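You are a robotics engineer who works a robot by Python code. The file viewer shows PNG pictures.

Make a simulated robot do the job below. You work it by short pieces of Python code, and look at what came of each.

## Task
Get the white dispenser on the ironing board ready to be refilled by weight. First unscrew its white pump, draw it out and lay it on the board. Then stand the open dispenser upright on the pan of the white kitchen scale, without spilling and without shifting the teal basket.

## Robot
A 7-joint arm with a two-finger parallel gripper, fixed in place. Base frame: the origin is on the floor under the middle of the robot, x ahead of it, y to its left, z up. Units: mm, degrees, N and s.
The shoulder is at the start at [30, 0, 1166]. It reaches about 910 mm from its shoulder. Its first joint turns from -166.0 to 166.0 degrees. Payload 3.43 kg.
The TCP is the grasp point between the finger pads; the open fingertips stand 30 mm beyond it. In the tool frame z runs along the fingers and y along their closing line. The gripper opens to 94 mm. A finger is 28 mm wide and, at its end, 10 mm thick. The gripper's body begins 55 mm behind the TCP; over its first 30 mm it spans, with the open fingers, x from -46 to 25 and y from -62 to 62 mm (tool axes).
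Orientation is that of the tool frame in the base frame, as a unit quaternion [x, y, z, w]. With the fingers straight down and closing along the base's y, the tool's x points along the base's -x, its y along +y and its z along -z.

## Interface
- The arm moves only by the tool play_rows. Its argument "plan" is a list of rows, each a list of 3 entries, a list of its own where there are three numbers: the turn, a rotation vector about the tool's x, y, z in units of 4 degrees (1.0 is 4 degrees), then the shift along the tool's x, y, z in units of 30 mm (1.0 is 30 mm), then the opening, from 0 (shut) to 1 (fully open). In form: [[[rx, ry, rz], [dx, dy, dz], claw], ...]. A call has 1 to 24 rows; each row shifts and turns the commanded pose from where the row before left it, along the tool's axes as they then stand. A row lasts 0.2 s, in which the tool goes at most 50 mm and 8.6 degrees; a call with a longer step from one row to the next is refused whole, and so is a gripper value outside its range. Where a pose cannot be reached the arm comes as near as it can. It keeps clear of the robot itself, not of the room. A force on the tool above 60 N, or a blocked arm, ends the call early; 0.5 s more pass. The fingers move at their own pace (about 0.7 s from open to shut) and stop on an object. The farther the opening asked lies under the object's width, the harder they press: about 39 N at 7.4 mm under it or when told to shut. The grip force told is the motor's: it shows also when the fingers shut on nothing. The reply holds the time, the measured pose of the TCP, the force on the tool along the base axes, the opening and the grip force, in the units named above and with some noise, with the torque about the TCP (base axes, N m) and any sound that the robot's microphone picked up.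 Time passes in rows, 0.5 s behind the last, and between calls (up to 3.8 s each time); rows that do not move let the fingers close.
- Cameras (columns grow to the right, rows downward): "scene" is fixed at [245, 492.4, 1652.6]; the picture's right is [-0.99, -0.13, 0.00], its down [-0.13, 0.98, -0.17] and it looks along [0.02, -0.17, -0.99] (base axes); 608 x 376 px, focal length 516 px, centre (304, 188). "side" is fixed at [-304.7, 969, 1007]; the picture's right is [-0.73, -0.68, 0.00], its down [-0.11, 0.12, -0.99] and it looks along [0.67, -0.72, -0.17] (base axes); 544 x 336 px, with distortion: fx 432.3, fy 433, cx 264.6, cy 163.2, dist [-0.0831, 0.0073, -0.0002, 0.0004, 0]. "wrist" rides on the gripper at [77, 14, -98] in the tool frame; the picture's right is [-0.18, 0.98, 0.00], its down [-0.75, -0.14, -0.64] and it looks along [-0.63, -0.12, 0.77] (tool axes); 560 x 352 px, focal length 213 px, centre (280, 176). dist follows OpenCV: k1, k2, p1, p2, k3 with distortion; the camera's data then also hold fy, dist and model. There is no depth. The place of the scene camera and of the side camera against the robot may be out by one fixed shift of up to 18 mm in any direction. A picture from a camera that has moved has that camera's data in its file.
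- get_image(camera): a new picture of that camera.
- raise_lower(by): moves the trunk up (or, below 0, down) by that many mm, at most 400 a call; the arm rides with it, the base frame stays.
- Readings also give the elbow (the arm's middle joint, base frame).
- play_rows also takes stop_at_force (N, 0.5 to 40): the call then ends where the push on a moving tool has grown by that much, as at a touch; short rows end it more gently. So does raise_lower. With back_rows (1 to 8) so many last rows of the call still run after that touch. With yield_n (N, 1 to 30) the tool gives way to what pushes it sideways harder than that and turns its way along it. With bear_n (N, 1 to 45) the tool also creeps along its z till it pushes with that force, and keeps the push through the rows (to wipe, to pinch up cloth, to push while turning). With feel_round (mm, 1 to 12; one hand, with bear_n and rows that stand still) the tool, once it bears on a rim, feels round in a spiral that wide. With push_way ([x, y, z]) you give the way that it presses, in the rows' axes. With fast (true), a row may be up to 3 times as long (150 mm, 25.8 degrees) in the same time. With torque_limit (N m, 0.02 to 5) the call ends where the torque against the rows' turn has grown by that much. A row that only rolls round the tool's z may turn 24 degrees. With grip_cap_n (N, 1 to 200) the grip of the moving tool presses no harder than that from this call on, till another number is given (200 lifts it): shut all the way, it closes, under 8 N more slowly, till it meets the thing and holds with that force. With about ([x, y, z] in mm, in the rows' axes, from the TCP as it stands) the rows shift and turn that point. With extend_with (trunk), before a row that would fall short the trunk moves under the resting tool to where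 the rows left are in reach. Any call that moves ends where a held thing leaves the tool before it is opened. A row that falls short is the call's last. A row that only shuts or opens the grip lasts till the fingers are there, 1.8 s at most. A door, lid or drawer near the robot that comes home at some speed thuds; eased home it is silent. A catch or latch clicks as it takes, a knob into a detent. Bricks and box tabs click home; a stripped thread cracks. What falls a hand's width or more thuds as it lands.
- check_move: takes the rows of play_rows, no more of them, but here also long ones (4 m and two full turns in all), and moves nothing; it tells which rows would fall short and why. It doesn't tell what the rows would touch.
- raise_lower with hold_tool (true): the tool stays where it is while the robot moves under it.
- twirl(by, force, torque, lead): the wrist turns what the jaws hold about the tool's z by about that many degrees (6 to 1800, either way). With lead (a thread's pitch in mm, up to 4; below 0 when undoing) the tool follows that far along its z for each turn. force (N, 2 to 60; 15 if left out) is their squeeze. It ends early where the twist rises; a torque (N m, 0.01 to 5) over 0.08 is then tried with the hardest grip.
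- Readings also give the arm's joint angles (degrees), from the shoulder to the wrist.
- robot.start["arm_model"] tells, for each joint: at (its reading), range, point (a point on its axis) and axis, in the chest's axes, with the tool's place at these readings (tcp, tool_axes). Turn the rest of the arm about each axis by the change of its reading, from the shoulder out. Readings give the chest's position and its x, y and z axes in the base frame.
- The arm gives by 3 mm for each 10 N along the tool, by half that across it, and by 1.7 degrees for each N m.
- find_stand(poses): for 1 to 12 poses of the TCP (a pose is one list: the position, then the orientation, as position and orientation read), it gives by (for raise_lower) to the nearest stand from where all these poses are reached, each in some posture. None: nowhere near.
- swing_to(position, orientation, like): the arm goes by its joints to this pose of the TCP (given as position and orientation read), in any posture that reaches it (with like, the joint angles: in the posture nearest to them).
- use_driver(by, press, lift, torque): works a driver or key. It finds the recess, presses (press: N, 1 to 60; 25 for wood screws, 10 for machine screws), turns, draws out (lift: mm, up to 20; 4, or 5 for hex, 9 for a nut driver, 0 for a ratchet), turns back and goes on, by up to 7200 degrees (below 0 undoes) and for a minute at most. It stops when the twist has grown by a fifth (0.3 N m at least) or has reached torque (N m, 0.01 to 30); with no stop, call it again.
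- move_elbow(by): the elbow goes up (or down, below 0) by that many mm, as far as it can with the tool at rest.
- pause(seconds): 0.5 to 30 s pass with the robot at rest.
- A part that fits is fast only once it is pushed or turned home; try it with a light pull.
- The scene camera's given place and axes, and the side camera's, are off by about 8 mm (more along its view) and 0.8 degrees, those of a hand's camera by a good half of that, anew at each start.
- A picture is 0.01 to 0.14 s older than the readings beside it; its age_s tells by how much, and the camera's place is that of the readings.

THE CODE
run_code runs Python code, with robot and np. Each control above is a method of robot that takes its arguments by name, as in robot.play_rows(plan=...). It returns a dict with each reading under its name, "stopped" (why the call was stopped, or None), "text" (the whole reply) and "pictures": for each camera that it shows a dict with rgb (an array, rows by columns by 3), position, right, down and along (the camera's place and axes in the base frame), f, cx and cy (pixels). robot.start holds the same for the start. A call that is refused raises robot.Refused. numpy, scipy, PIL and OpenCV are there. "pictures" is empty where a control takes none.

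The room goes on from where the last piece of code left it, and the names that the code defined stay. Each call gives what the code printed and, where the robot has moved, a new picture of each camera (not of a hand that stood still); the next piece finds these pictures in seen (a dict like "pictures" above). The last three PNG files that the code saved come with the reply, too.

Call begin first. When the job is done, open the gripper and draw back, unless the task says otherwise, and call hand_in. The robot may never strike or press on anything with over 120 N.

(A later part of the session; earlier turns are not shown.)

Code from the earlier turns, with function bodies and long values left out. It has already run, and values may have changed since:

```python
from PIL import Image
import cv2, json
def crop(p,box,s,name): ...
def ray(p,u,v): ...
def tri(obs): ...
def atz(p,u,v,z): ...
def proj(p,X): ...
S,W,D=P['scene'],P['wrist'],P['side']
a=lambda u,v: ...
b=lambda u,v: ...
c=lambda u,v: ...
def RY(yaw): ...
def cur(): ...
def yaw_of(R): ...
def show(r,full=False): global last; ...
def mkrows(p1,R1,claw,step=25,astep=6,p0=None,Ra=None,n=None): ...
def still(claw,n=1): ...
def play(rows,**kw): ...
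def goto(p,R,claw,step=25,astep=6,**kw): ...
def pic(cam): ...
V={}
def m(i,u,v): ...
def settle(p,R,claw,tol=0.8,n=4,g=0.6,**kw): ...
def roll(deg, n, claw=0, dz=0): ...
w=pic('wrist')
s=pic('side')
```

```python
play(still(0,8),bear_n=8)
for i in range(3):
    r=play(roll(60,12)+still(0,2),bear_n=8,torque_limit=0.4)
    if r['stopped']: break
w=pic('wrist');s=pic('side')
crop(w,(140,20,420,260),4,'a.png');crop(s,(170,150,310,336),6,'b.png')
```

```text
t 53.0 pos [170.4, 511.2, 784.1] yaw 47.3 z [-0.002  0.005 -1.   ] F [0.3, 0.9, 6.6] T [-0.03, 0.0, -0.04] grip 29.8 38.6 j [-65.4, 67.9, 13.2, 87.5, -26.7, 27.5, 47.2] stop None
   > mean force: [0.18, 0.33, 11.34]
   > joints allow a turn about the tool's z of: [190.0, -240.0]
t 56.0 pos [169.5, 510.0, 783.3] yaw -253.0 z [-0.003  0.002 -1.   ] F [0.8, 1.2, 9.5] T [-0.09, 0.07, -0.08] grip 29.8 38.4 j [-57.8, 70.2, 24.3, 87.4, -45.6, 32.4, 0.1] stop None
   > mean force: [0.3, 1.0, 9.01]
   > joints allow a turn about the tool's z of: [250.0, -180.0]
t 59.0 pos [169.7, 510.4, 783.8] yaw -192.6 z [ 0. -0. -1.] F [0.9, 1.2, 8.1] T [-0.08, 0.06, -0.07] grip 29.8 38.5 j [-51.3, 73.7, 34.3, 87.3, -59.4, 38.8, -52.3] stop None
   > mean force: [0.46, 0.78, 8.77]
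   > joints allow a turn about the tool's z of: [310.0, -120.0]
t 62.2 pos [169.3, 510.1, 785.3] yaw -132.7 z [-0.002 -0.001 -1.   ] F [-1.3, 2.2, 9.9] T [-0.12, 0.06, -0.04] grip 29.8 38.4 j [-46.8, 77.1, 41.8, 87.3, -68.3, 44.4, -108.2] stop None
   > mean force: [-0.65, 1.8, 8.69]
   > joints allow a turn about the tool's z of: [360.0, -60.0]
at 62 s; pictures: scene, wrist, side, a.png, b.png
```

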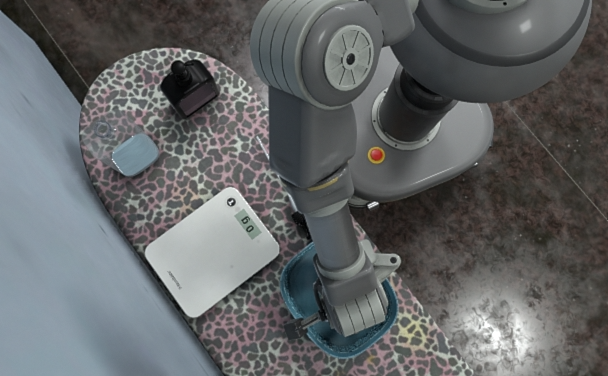

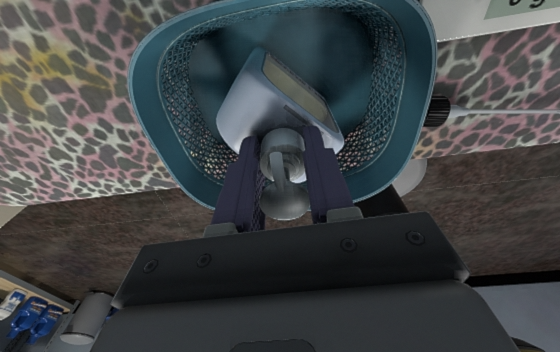

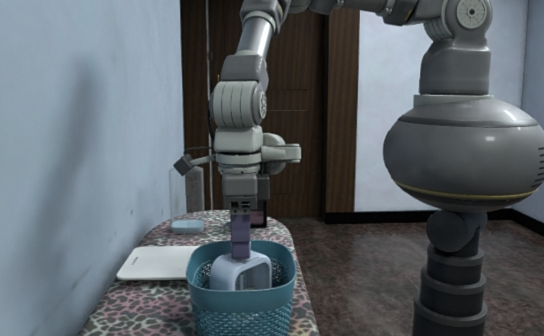

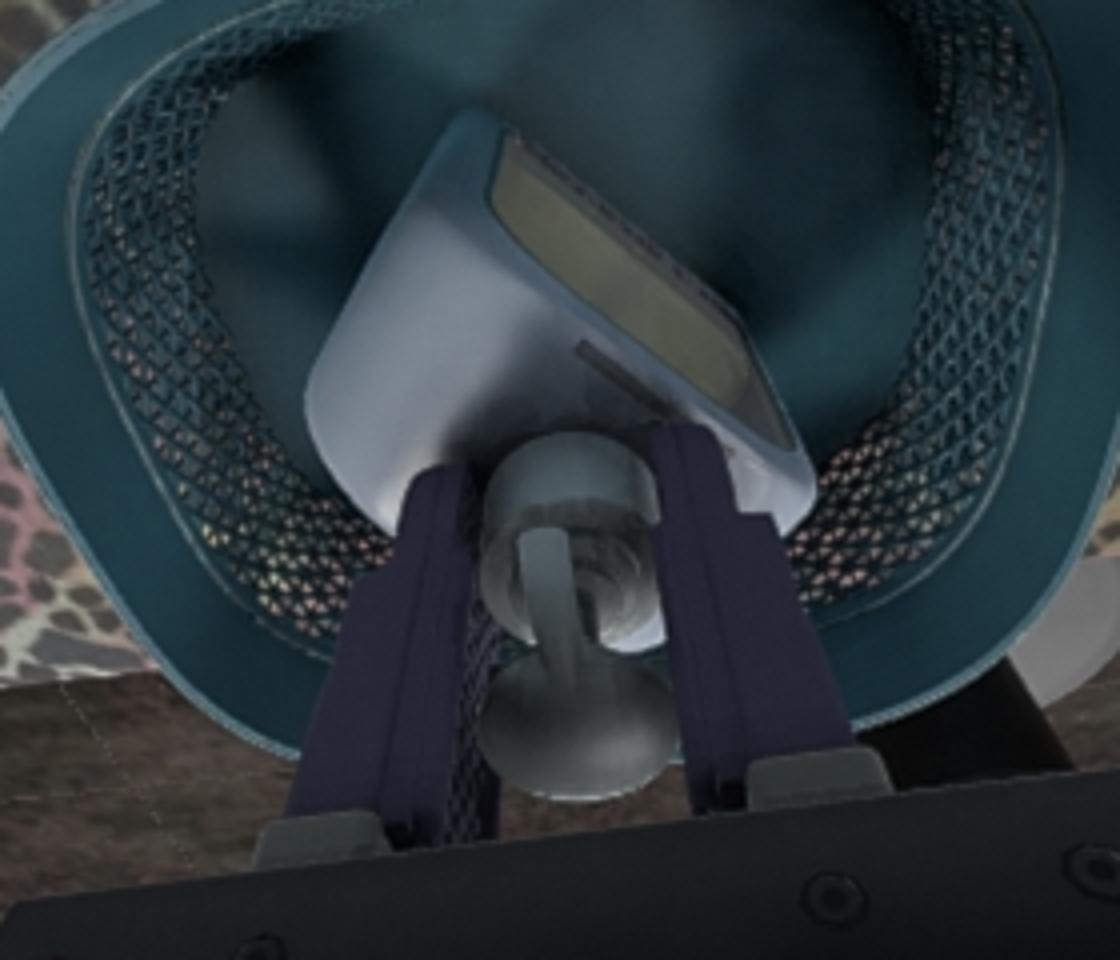

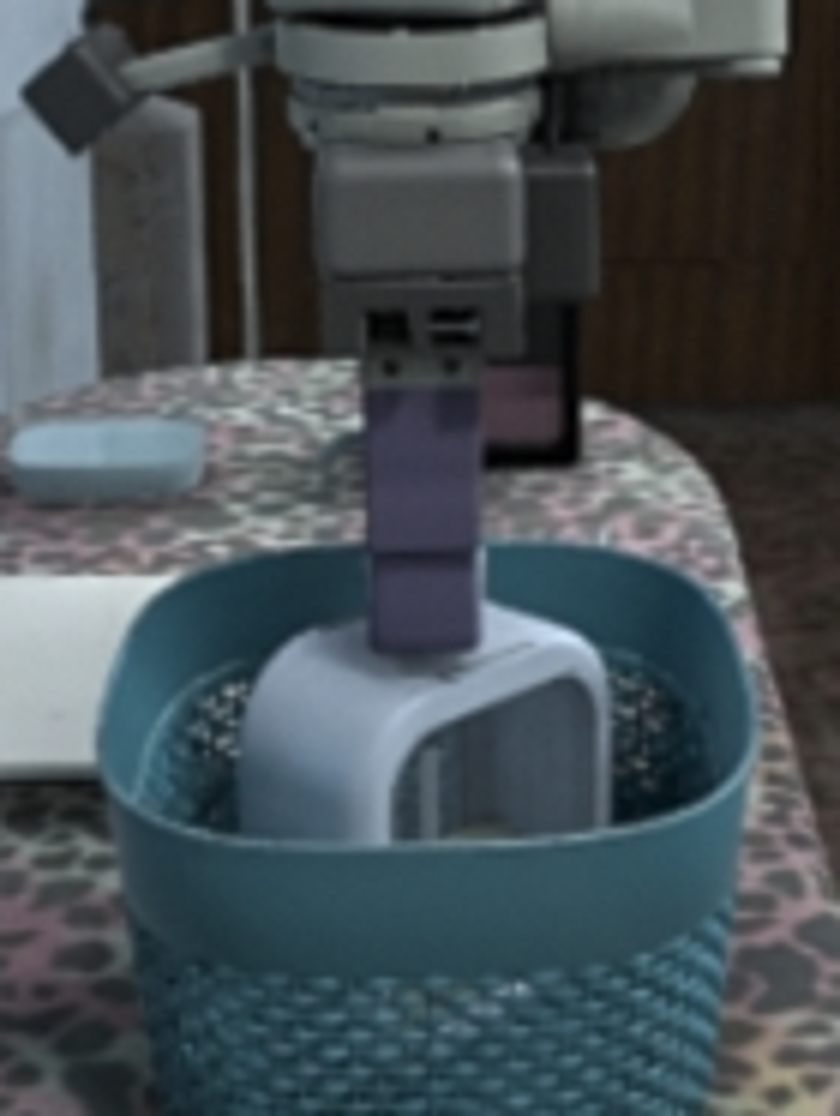

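```python
def up(mm,n=1,claw=0): return [[[0,0,0],[0,0,-mm/n/30],claw] for _ in range(n)]
play(roll(40,8)+still(0,2),bear_n=8,torque_limit=0.4)
play(up(2.4,2)+still(0,3))
play(still(0.8,2))
play(up(5,1,0.8)+still(0.8,1))
w0=pic('wrist')
play(roll(-360,24,0.8))
play(still(0.8,2))
w=pic('wrist');s=pic('side')
crop(w,(140,20,420,260),4,'a.png');crop(s,(170,150,310,336),6,'b.png')
```

```text
t 64.4 pos [169.0, 510.2, 785.6] yaw -92.8 z [ 0.  0. -1.] F [-0.9, 1.8, 8.2] T [-0.05, 0.0, -0.02] grip 29.8 38.3 j [-44.8, 79.0, 45.4, 87.4, -72.4, 47.2, -146.6] stop None
   > mean force: [-0.46, 0.8, 8.99]
   > joints allow a turn about the tool's z of: [360.0, -20.0]
t 65.4 pos [169.1, 509.7, 785.8] yaw -92.6 z [ 0.003 -0.    -1.   ] F [-0.7, 1.4, 2.6] T [-0.01, 0.02, 0.01] grip 29.8 38.1 j [-44.7, 78.9, 45.3, 87.6, -72.5, 47.1, -146.6] stop None
   > mean force: [-0.4, 1.39, 2.84]
   > joints allow a turn about the tool's z of: [360.0, -30.0]
t 67.0 pos [169.4, 507.9, 785.9] yaw -92.4 z [ 0.001 -0.001 -1.   ] F [-0.9, 0.1, -0.3] T [0.0, 0.02, 0.02] grip 75.2 0.0 j [-44.6, 78.9, 45.2, 87.8, -72.6, 47.0, -146.5] stop None
   > mean force: [-0.47, 0.1, 0.92]
   > joints allow a turn about the tool's z of: [360.0, -30.0]
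t 67.7 pos [170.8, 509.3, 790.4] yaw -92.4 z [ 0.003 -0.    -1.   ] F [0.1, -0.3, -0.3] T [-0.02, -0.02, -0.03] grip 75.2 0.0 j [-44.5, 78.3, 45.4, 88.2, -72.3, 47.2, -146.5] stop None
   > joints allow a turn about the tool's z of: [360.0, -20.0]
t 73.2 pos [169.6, 510.8, 791.2] yaw -92.6 z [-0.003  0.003 -1.   ] F [-0.3, -1.0, 0.2] T [-0.02, 0.01, -0.02] grip 75.2 0.0 j [-86.8, 67.5, -17.4, 88.4, 34.5, 29.4, 141.7] stop None
   > joints allow a turn about the tool's z of: [50.0, -360.0]
t 73.6 pos [169.7, 511.2, 791.2] yaw -92.6 z [-0.003  0.003 -1.   ] F [0.0, 0.7, -0.3] T [0.01, -0.04, 0.01] grip 75.2 0.2 j [-86.8, 67.5, -17.4, 88.3, 34.5, 29.5, 141.8] stop None
   > mean force: [-0.09, -0.14, 0.0]
   > joints allow a turn about the tool's z of: [50.0, -360.0]
at 74 s; pictures: scene, wrist, side, a.png, b.png
```

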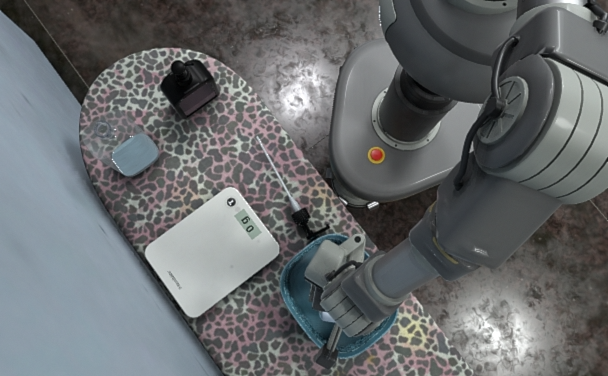

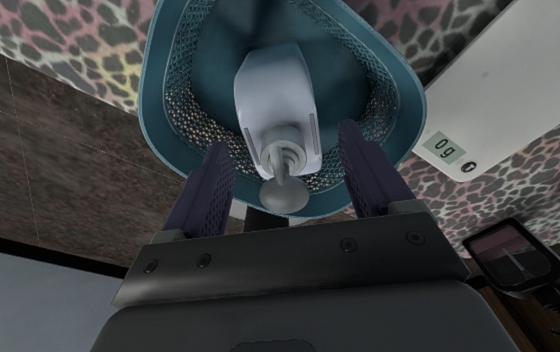

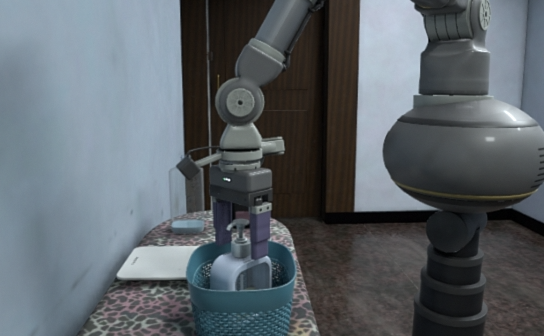

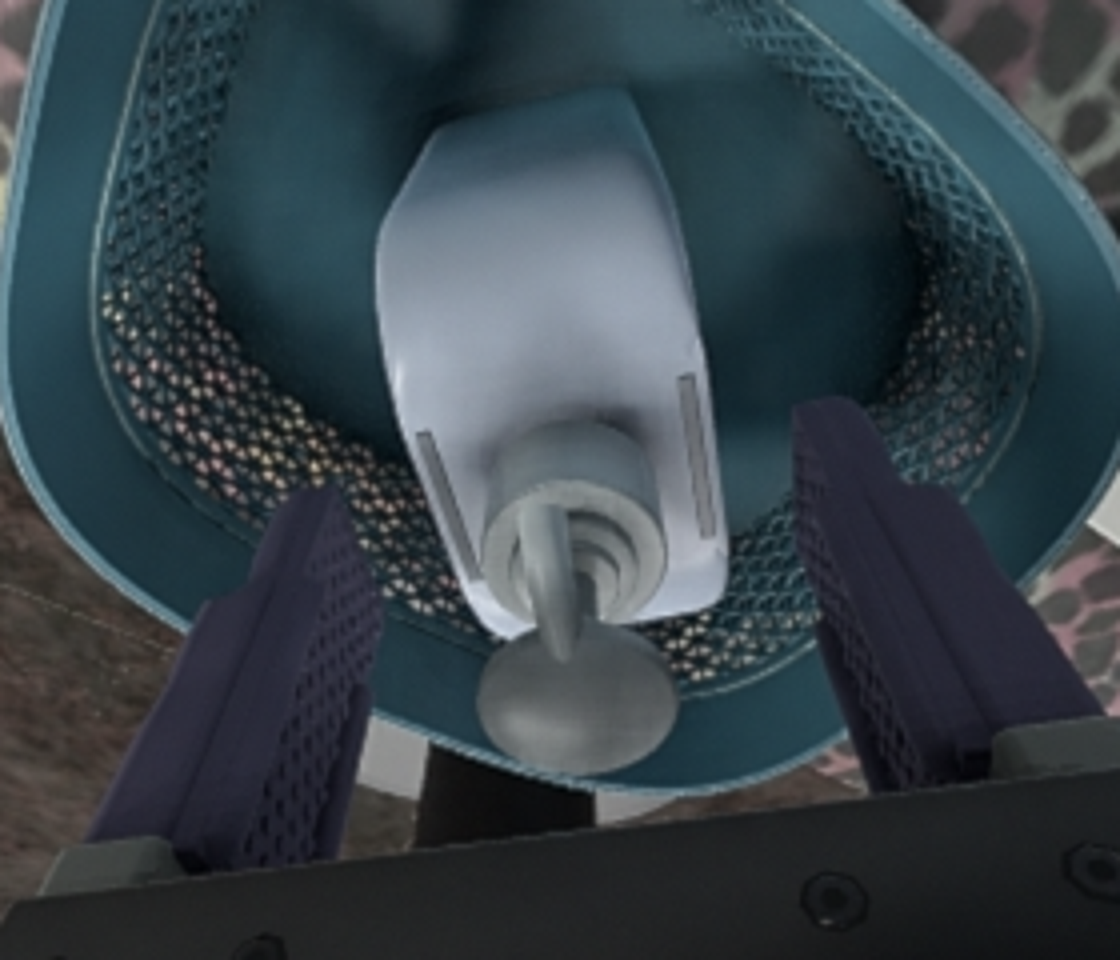

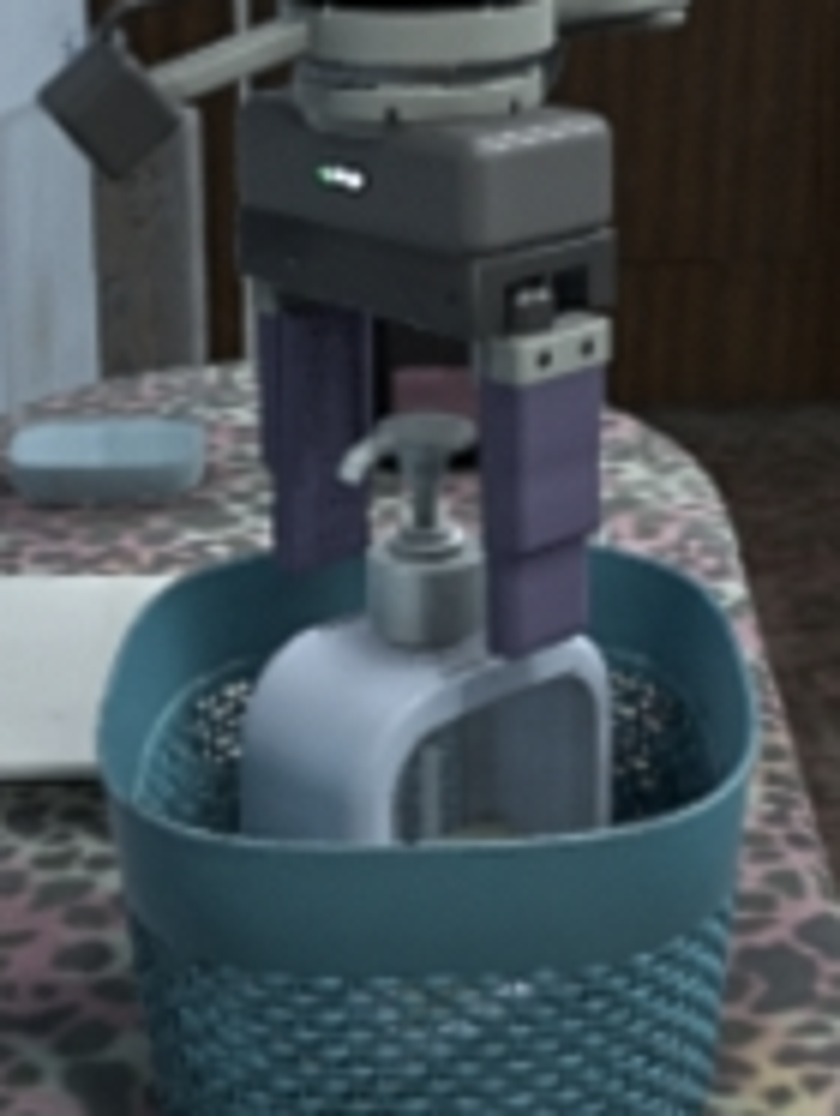

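```python
play(still(0.42,1)+up(-4.5,2,0.42)+still(0.42,1))
play(still(0,4),grip_cap_n=20)
play(still(0,3),grip_cap_n=200)
play(still(0,6),bear_n=7)
for i in range(4):
    r=play(roll(90,16)+still(0,2),bear_n=7,torque_limit=0.4)
    if r['stopped']: break
w=pic('wrist');s=pic('side')
crop(w,(140,20,420,260),4,'a.png');crop(s,(170,150,310,336),6,'b.png')
```

```text
t 75.1 pos [170.4, 510.1, 785.2] yaw -92.6 z [-0.003  0.    -1.   ] F [0.7, 0.7, -0.5] T [0.01, 0.0, -0.02] grip 39.4 0.0 j [-86.6, 68.1, -17.2, 88.0, 34.6, 29.2, 141.6] stop None
   > joints allow a turn about the tool's z of: [50.0, -360.0]
t 76.6 pos [170.5, 510.5, 784.9] yaw -92.6 z [-0.006  0.    -1.   ] F [0.0, 0.0, 0.2] T [-0.01, 0.0, -0.02] grip 30.2 18.7 j [-86.6, 68.2, -17.2, 87.8, 34.6, 29.3, 141.7] stop None
   > mean force: [0.12, -0.04, 0.17]
   > joints allow a turn about the tool's z of: [50.0, -360.0]
t 77.3 pos [169.7, 510.0, 785.0] yaw -92.6 z [-0.001 -0.001 -1.   ] F [-0.1, 0.3, 0.2] T [-0.03, -0.01, 0.04] grip 30.1 37.6 j [-86.6, 68.3, -17.3, 87.7, 34.5, 29.4, 141.7] stop None
   > mean force: [0.19, -0.09, -0.05]
   > joints allow a turn about the tool's z of: [50.0, -360.0]
t 78.9 pos [169.8, 510.1, 784.8] yaw -92.6 z [-0.003  0.    -1.   ] F [-1.2, -1.5, 7.4] T [-0.03, 0.0, 0.0] grip 30.0 37.6 j [-86.6, 68.4, -17.3, 87.5, 34.6, 29.5, 141.7] stop None
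   > mean force: [-0.55, -0.67, 5.84]
   > joints allow a turn about the tool's z of: [50.0, -360.0]
t 82.8 pos [170.4, 510.2, 785.3] yaw -3.1 z [-0.004  0.002 -1.   ] F [-0.5, -0.7, 7.6] T [-0.03, -0.01, -0.04] grip 30.0 37.8 j [-75.0, 66.6, -0.6, 87.4, 1.7, 26.0, 76.2] stop None
   > mean force: [-1.01, -0.17, 6.66]
   > joints allow a turn about the tool's z of: [140.0, -290.0]
t 86.6 pos [170.6, 511.2, 785.7] yaw 86.9 z [ 0.  0. -1.] F [0.0, 0.4, 8.1] T [-0.07, 0.03, -0.06] grip 30.0 38.0 j [-63.5, 67.9, 16.0, 87.6, -31.6, 29.1, 11.0] stop None
   > mean force: [-0.13, -0.11, 6.96]
   > joints allow a turn about the tool's z of: [230.0, -200.0]
t 90.4 pos [170.9, 508.6, 786.8] yaw -183.2 z [ 0.002  0.004 -1.   ] F [-0.7, 0.4, 7.1] T [-0.08, 0.02, 0.03] grip 30.0 37.7 j [-52.6, 72.4, 32.2, 87.7, -56.7, 37.4, -63.0] stop None
   > mean force: [0.51, -0.98, 7.58]
   > joints allow a turn about the tool's z of: [320.0, -110.0]
t 94.2 pos [171.1, 508.4, 786.8] yaw -93.2 z [ 0.     0.003 -1.   ] F [-0.5, 0.0, 6.3] T [-0.02, 0.01, 0.0] grip 30.0 37.6 j [-45.5, 77.7, 43.7, 87.8, -70.3, 45.6, -146.8] stop None
   > mean force: [-0.35, 0.45, 6.08]
   > joints allow a turn about the tool's z of: [360.0, -20.0]
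at 94 s; pictures: scene, wrist, side, a.png, b.png
```

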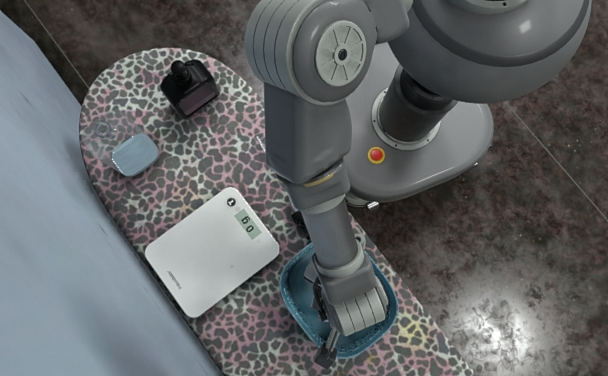

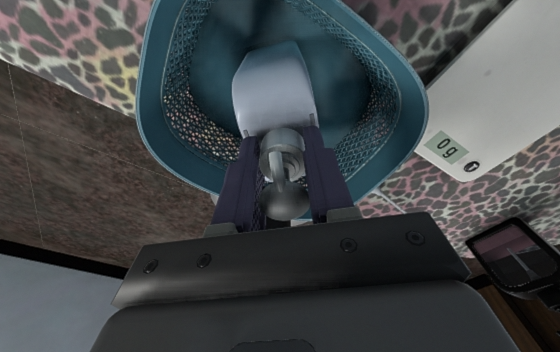

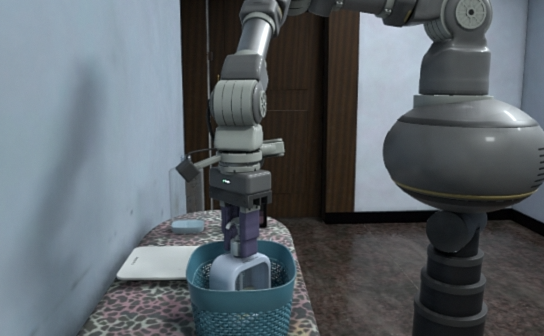

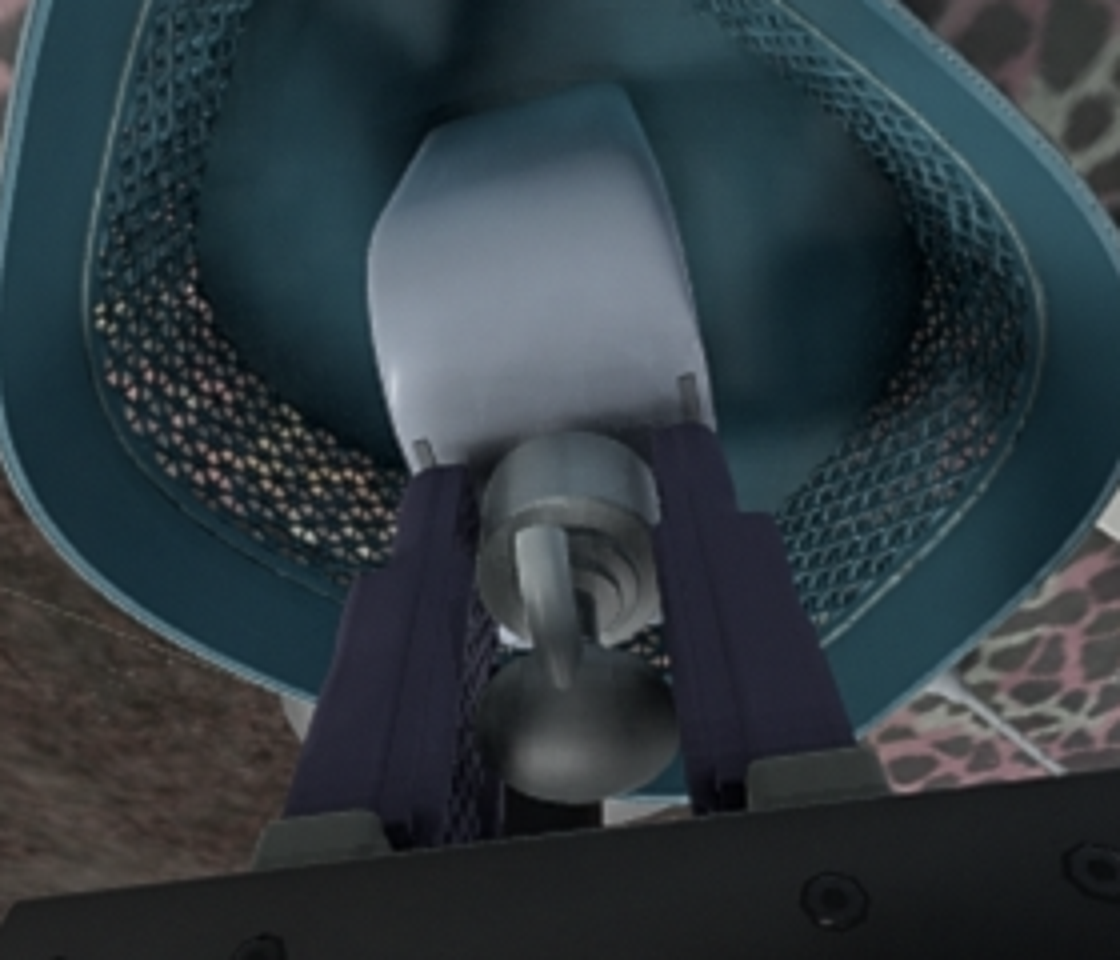

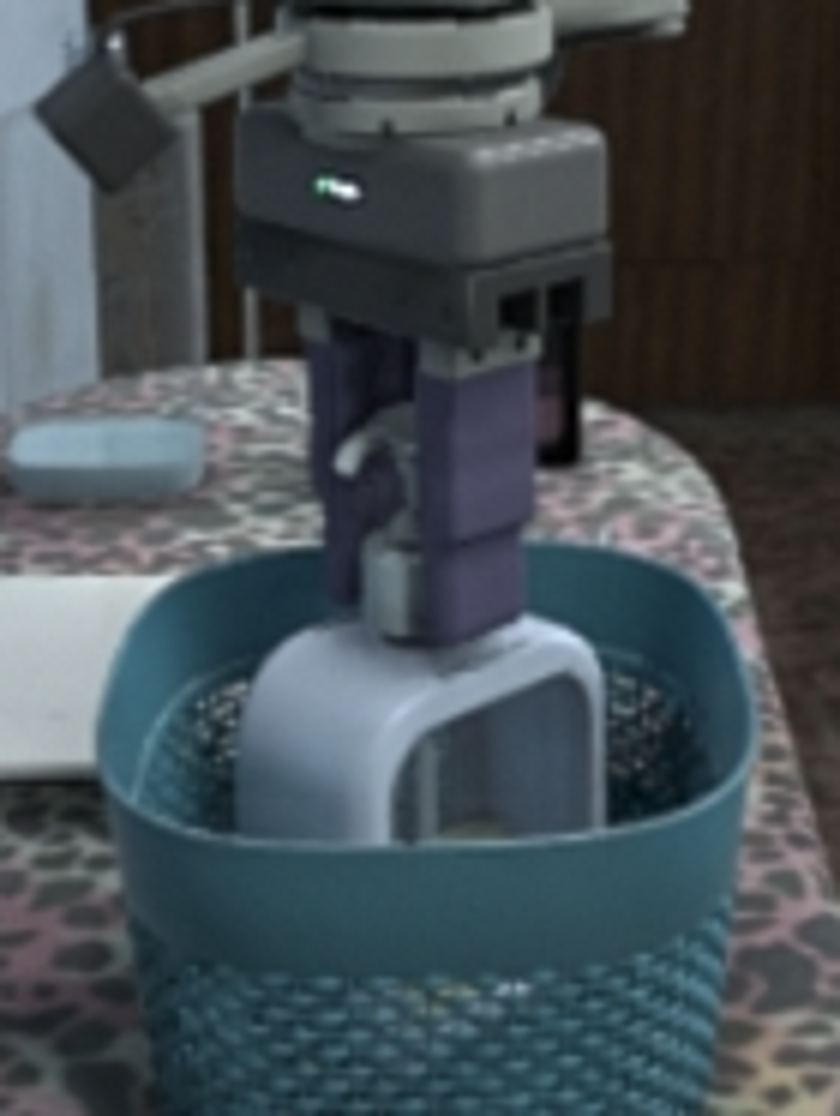

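```python
s0=s
play(up(10,6)+still(0,5))
w=pic('wrist');s=pic('side')
crop(s0,(190,190,290,300),8,'a.png');crop(s,(190,190,290,300),8,'b.png')
```

```text
t 96.5 pos [171.4, 509.8, 793.4] yaw -93.1 z [-0.003  0.    -1.   ] F [0.1, 0.6, -0.3] T [-0.02, -0.04, 0.02] grip 30.0 37.7 j [-45.2, 76.7, 44.0, 88.5, -69.8, 46.0, -147.0] stop None
   > mean force: [-0.22, 0.25, -0.17]
   > joints allow a turn about the tool's z of: [360.0, -20.0]
at 97 s; pictures: scene, wrist, side, a.png, b.png
```

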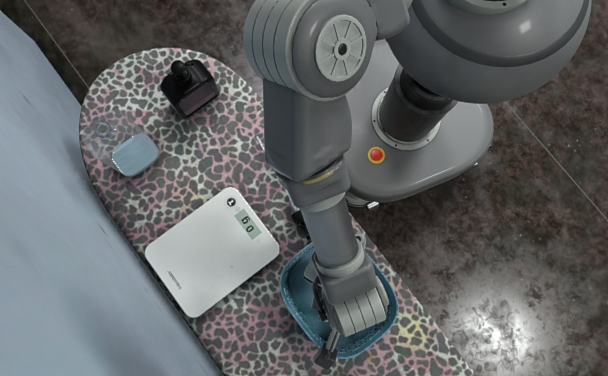

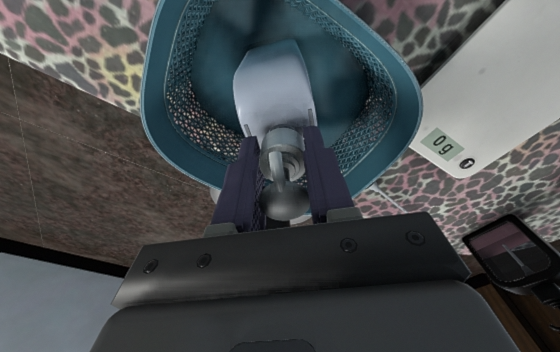

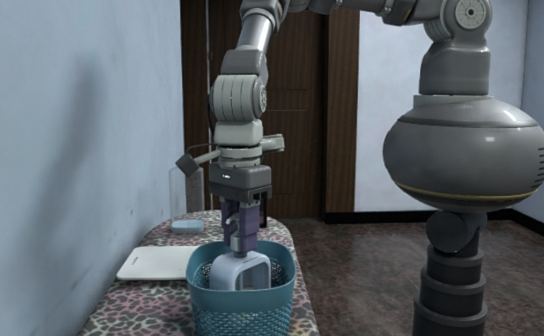

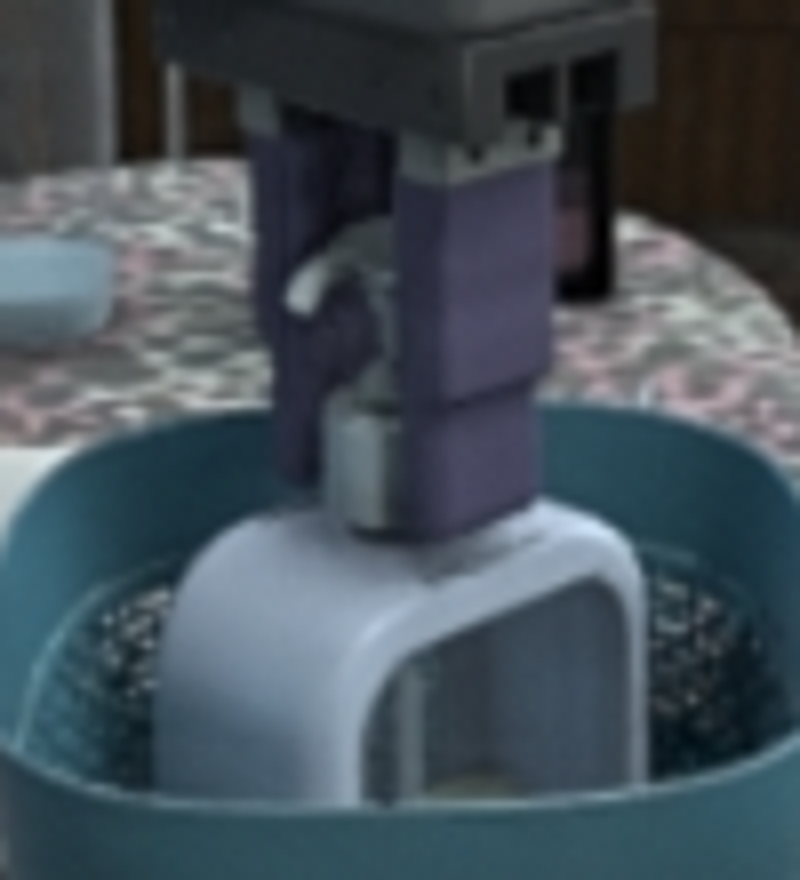

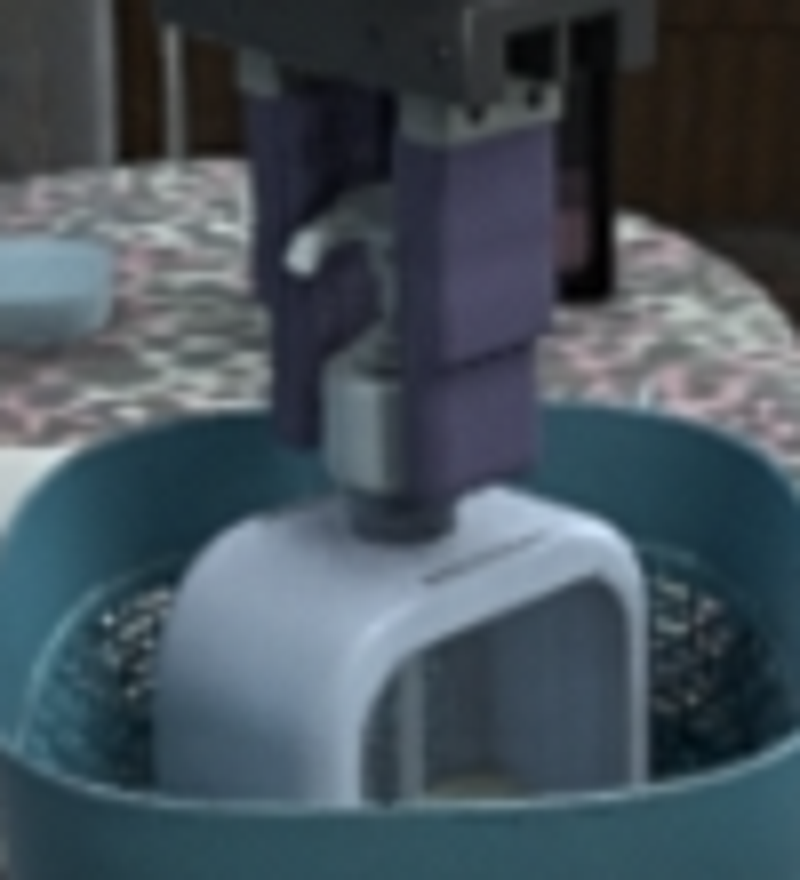

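```python
play(up(30,6),stop_at_force=4)
play(up(110,18)+still(0,3))
w=pic('wrist');s=pic('side')
crop(w,(140,20,420,260),4,'a.png');crop(s,(170,100,310,300),6,'b.png')
```

```text
t 98.2 pos [171.2, 509.0, 824.7] yaw -93.1 z [-0.003  0.    -1.   ] F [-0.2, 1.1, -0.1] T [-0.02, 0.03, -0.01] grip 30.0 37.1 j [-44.2, 73.6, 45.7, 90.4, -67.8, 47.7, -147.6] stop None
   > joints allow a turn about the tool's z of: [360.0, -20.0]
t 102.5 pos [171.3, 510.2, 934.5] yaw -93.1 z [-0.003  0.    -1.   ] F [-0.5, 0.0, 0.1] T [0.02, 0.0, -0.03] grip 30.0 37.5 j [-39.9, 62.3, 53.0, 95.0, -59.4, 55.1, -151.3] stop None
   > mean force: [-0.29, 0.06, -0.01]
   > joints allow a turn about the tool's z of: [360.0, -20.0]
at 103 s; pictures: scene, wrist, side, a.png, b.png
```

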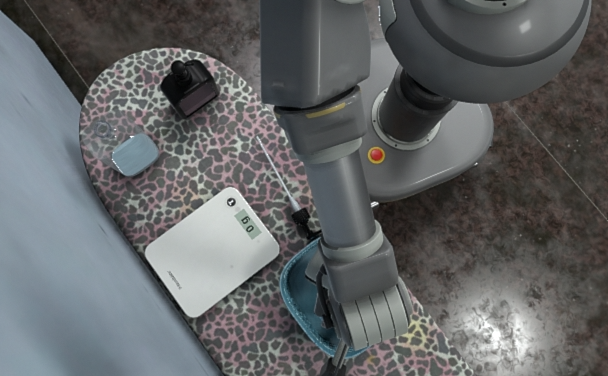

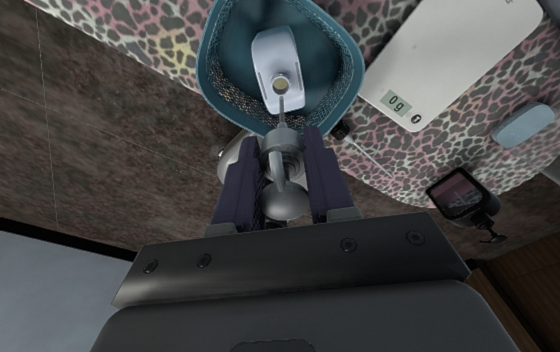

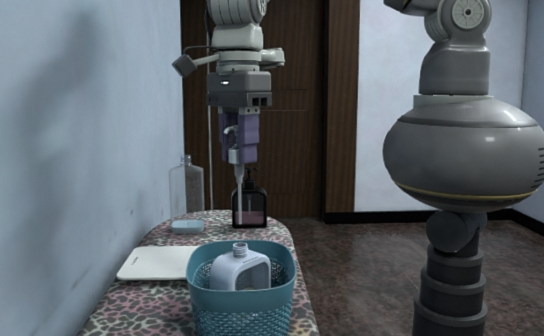

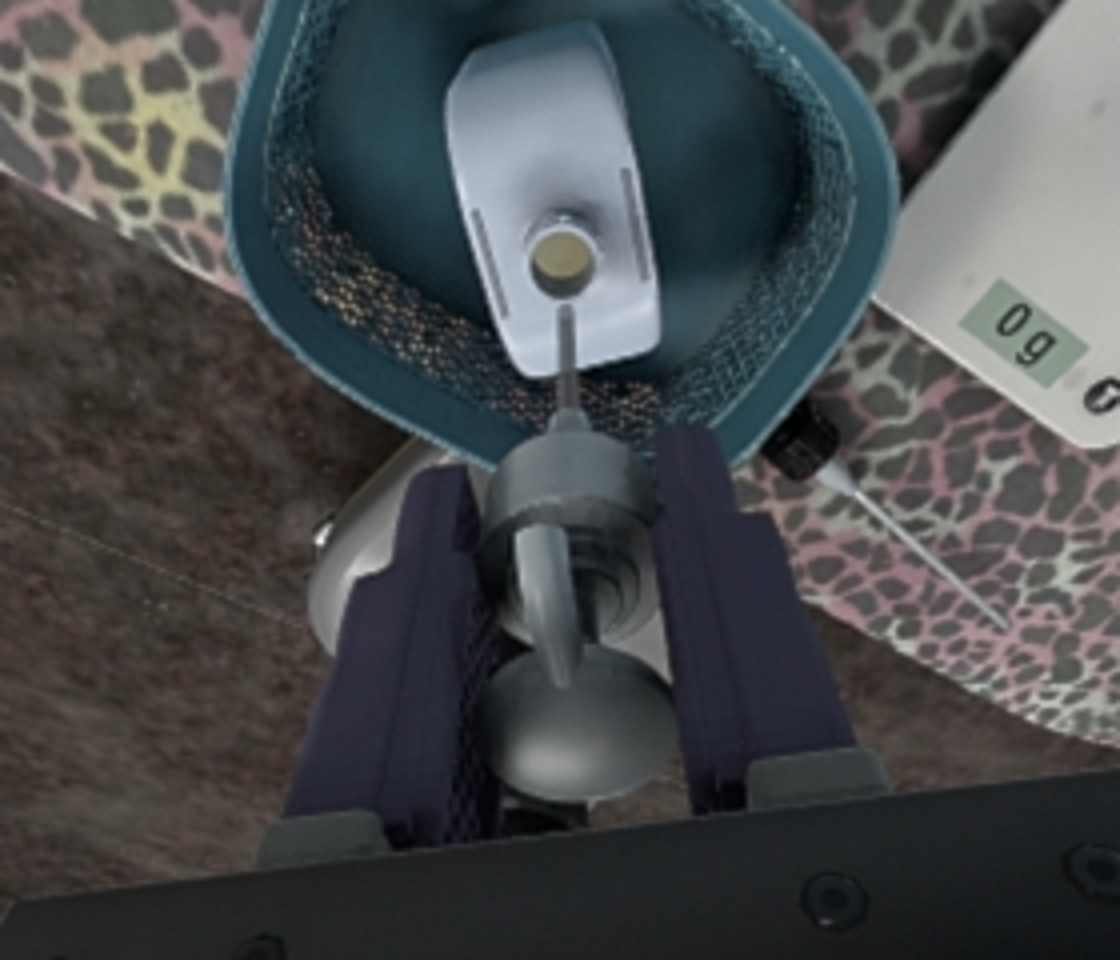

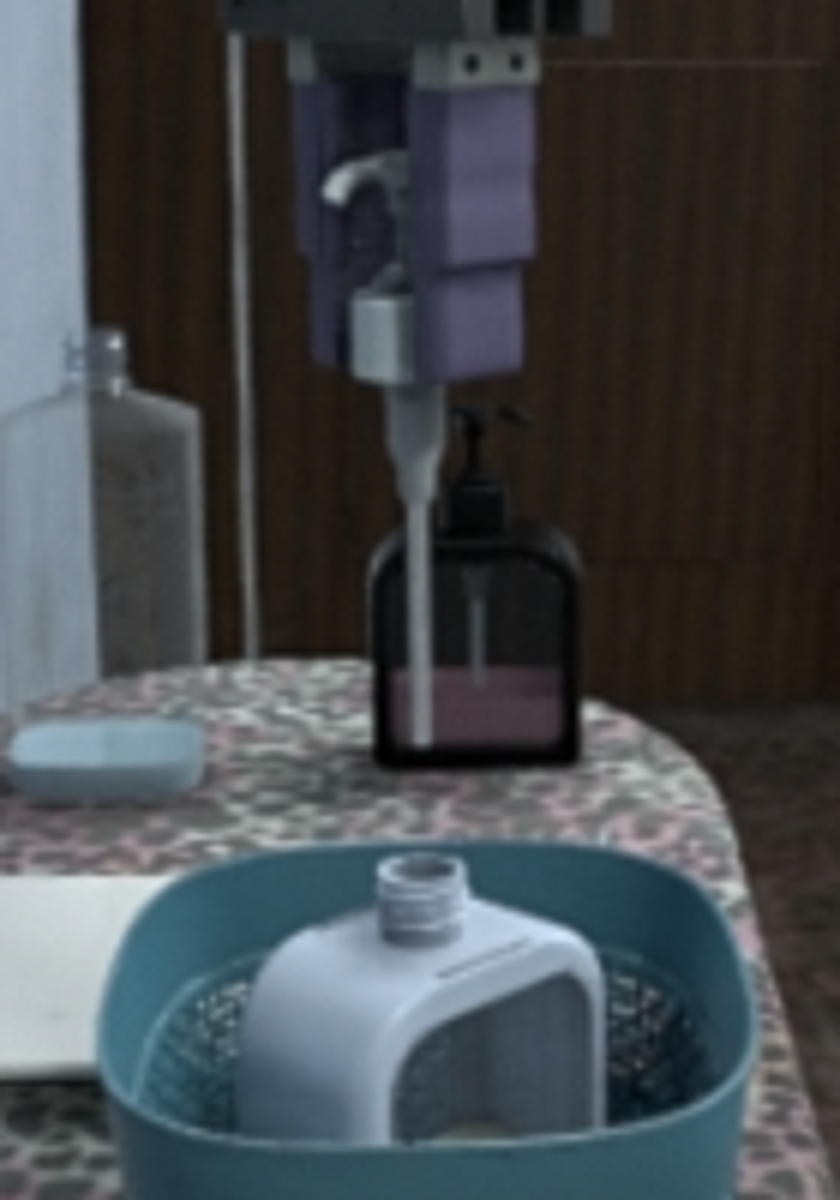

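```python
show(robot.pause(seconds=4))
V['out']=pic('wrist')
def ortho(p,z,x0=-300,x1=650,y0=100,y1=1050,s=1.0):
    xs=np.arange(x0,x1,1/s);ys=np.arange(y1,y0,-1/s)
    X,Y=np.meshgrid(xs,ys);Pw=np.stack([X,Y,np.full_like(X,z)],-1)
    uv=proj(p,Pw.reshape(-1,3)).reshape(*X.shape,2).astype(np.float32)-0.5
    dz=(Pw-np.array(p['position']))@np.array(p['along'])
    uv[dz<10]=-10
    im=cv2.remap(np.ascontiguousarray(p['rgb']).astype(np.uint8),uv[...,0].copy(),uv[...,1].copy(),cv2.INTER_CUBIC)
    for x in range(int(np.ceil(x0/100))*100,x1,100):
        cv2.line(im,(int((x-x0)*s),0),(int((x-x0)*s),im.shape[0]),(255,255,0),1);cv2.putText(im,str(x),(int((x-x0)*s)+2,14),0,0.5,(255,255,0),1)
    for y in range(int(np.ceil(y0/100))*100,y1,100):
        cv2.line(im,(0,int((y1-y)*s)),(im.shape[1],int((y1-y)*s)),(255,255,0),1);cv2.putText(im,str(y),(2,int((y1-y)*s)-2),0,0.5,(255,255,0),1)
    return im
Image.fromarray(ortho(W,647)).save('a.png')
Image.fromarray(ortho(V['y216'],647)).save('b.png')
Image.fromarray(ortho(S,647)).save('c.png')
```

```text
t 106.5 pos [171.2, 510.2, 934.5] yaw -93.1 z [-0.003  0.    -1.   ] F [-0.6, 0.2, -0.6] T [0.03, 0.02, 0.0] grip 30.0 37.3 j [-39.9, 62.3, 53.0, 95.0, -59.4, 55.1, -151.3] stop None
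   > mean force: [-0.1, 0.13, -0.24]
at 107 s; pictures: scene, wrist, side, a.png, b.png, c.png
```

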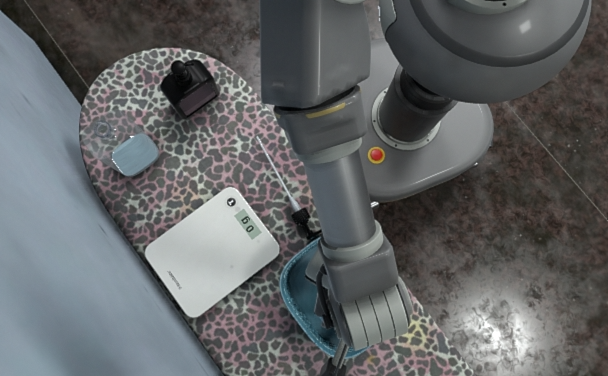

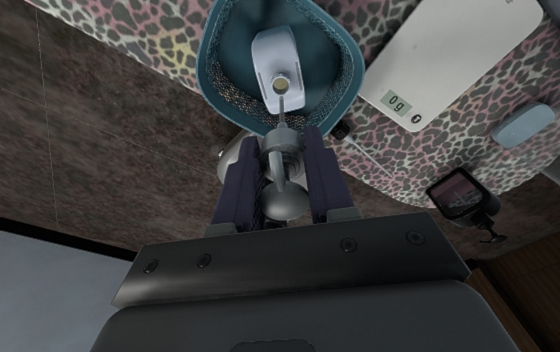

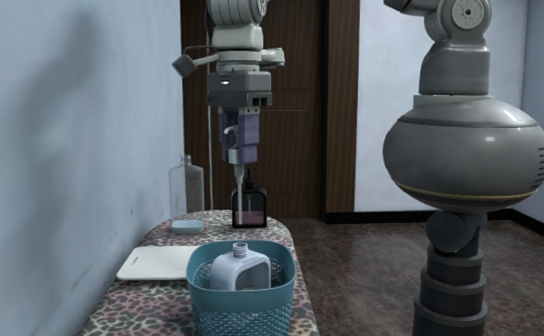

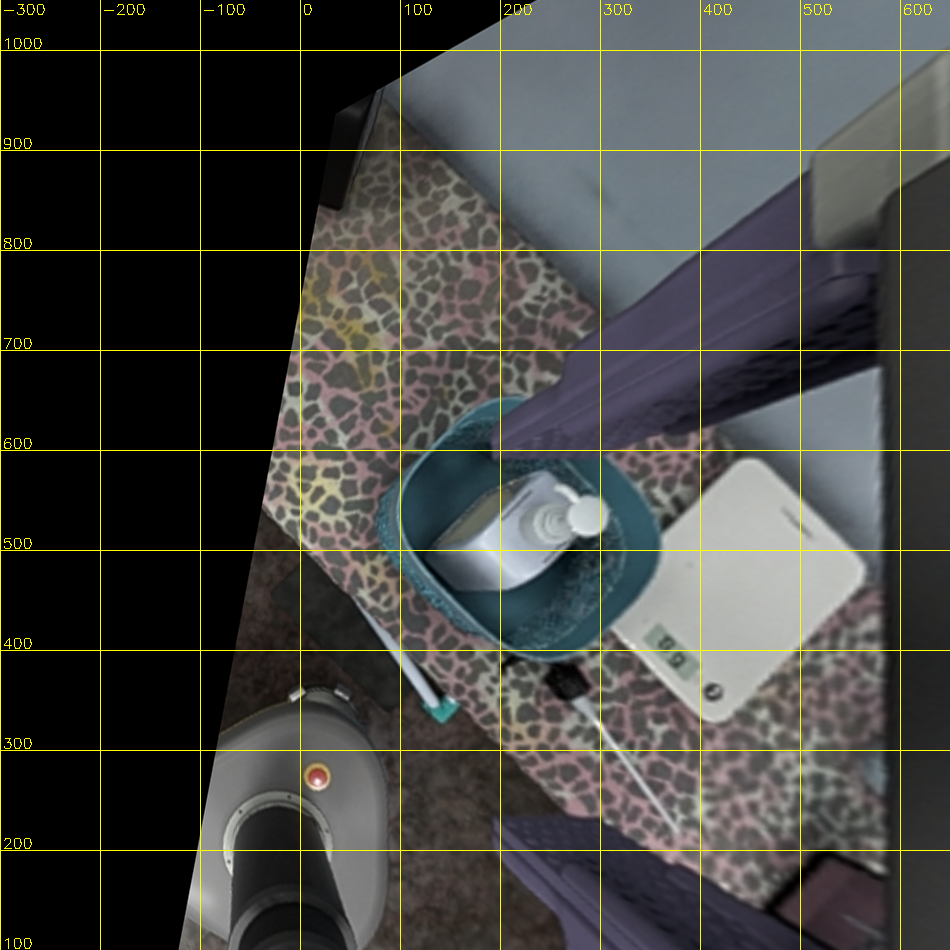

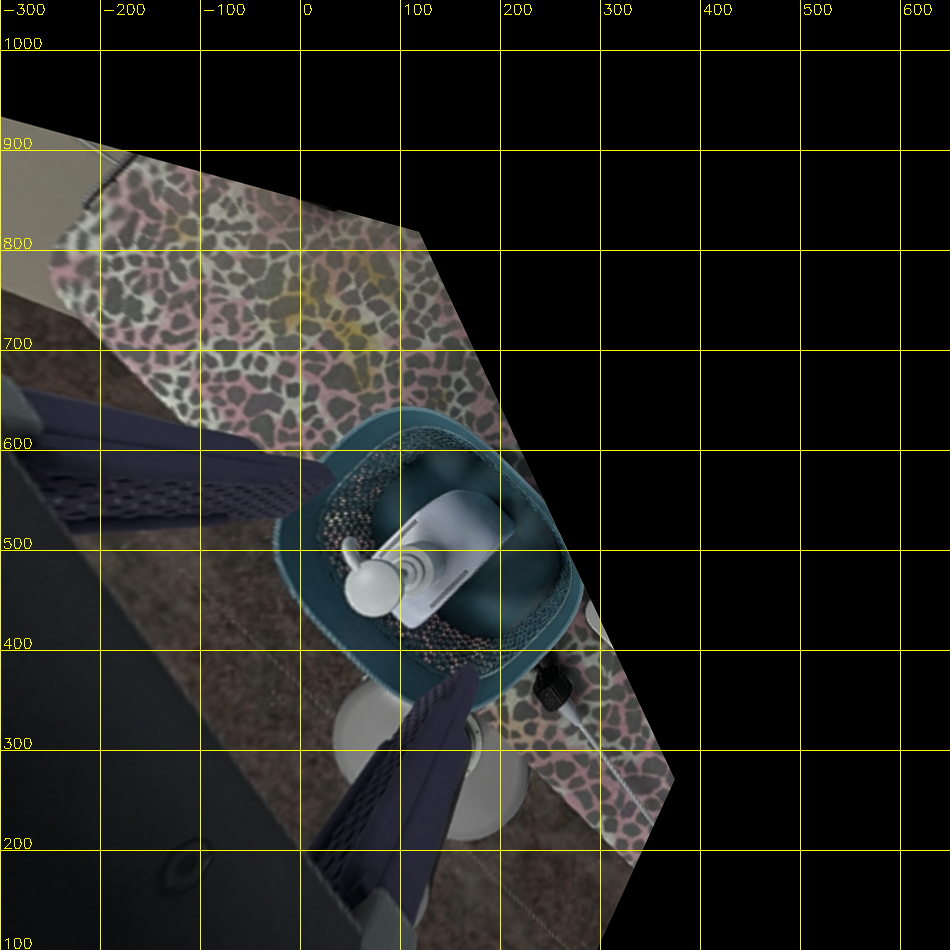

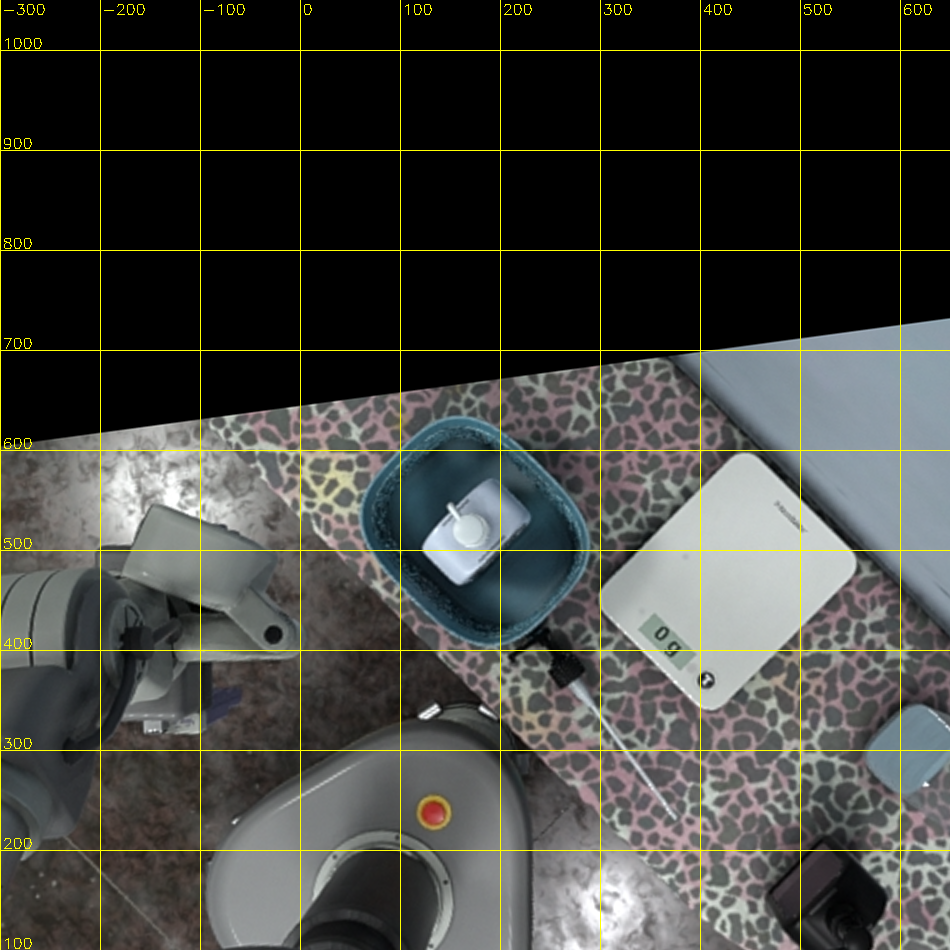

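```python
goto([170,510,945],RY(200),0,astep=7)
goto([70,610,945],RY(135),0,step=15,astep=6)
play(still(0,2))
V['far']=w=pic('wrist')
crop(w,(0,0,560,260),2,'a.png')
Image.fromarray(ortho(w,647,-400,400,400,1200)).save('b.png')
```

```text
t 109.1 pos [169.3, 509.9, 943.8] yaw -159.7 z [ 0.002  0.002 -1.   ] F [0.6, -0.4, 0.3] T [0.04, 0.0, 0.02] grip 30.0 37.9 j [-46.0, 55.5, 42.6, 95.2, -47.8, 49.0, -91.1] stop None
   > joints allow a turn about the tool's z of: [340.0, -90.0]
t 111.8 pos [70.2, 609.5, 944.9] yaw -224.9 z [-0.002  0.001 -1.   ] F [-0.8, -0.4, -0.2] T [-0.01, -0.01, 0.01] grip 30.0 37.6 j [-69.9, 60.8, 29.7, 71.9, -31.7, 55.2, -30.3] stop None
   > joints allow a turn about the tool's z of: [250.0, -160.0]
t 112.2 pos [70.2, 609.9, 944.4] yaw -224.8 z [-0.002  0.001 -1.   ] F [0.1, 0.0, -0.3] T [-0.01, 0.02, -0.02] grip 30.0 37.2 j [-69.9, 60.9, 29.7, 71.9, -31.8, 55.2, -30.4] stop None
   > mean force: [-0.21, 0.16, -0.12]
   > joints allow a turn about the tool's z of: [250.0, -160.0]
at 112 s; pictures: scene, wrist, side, a.png, b.png
```

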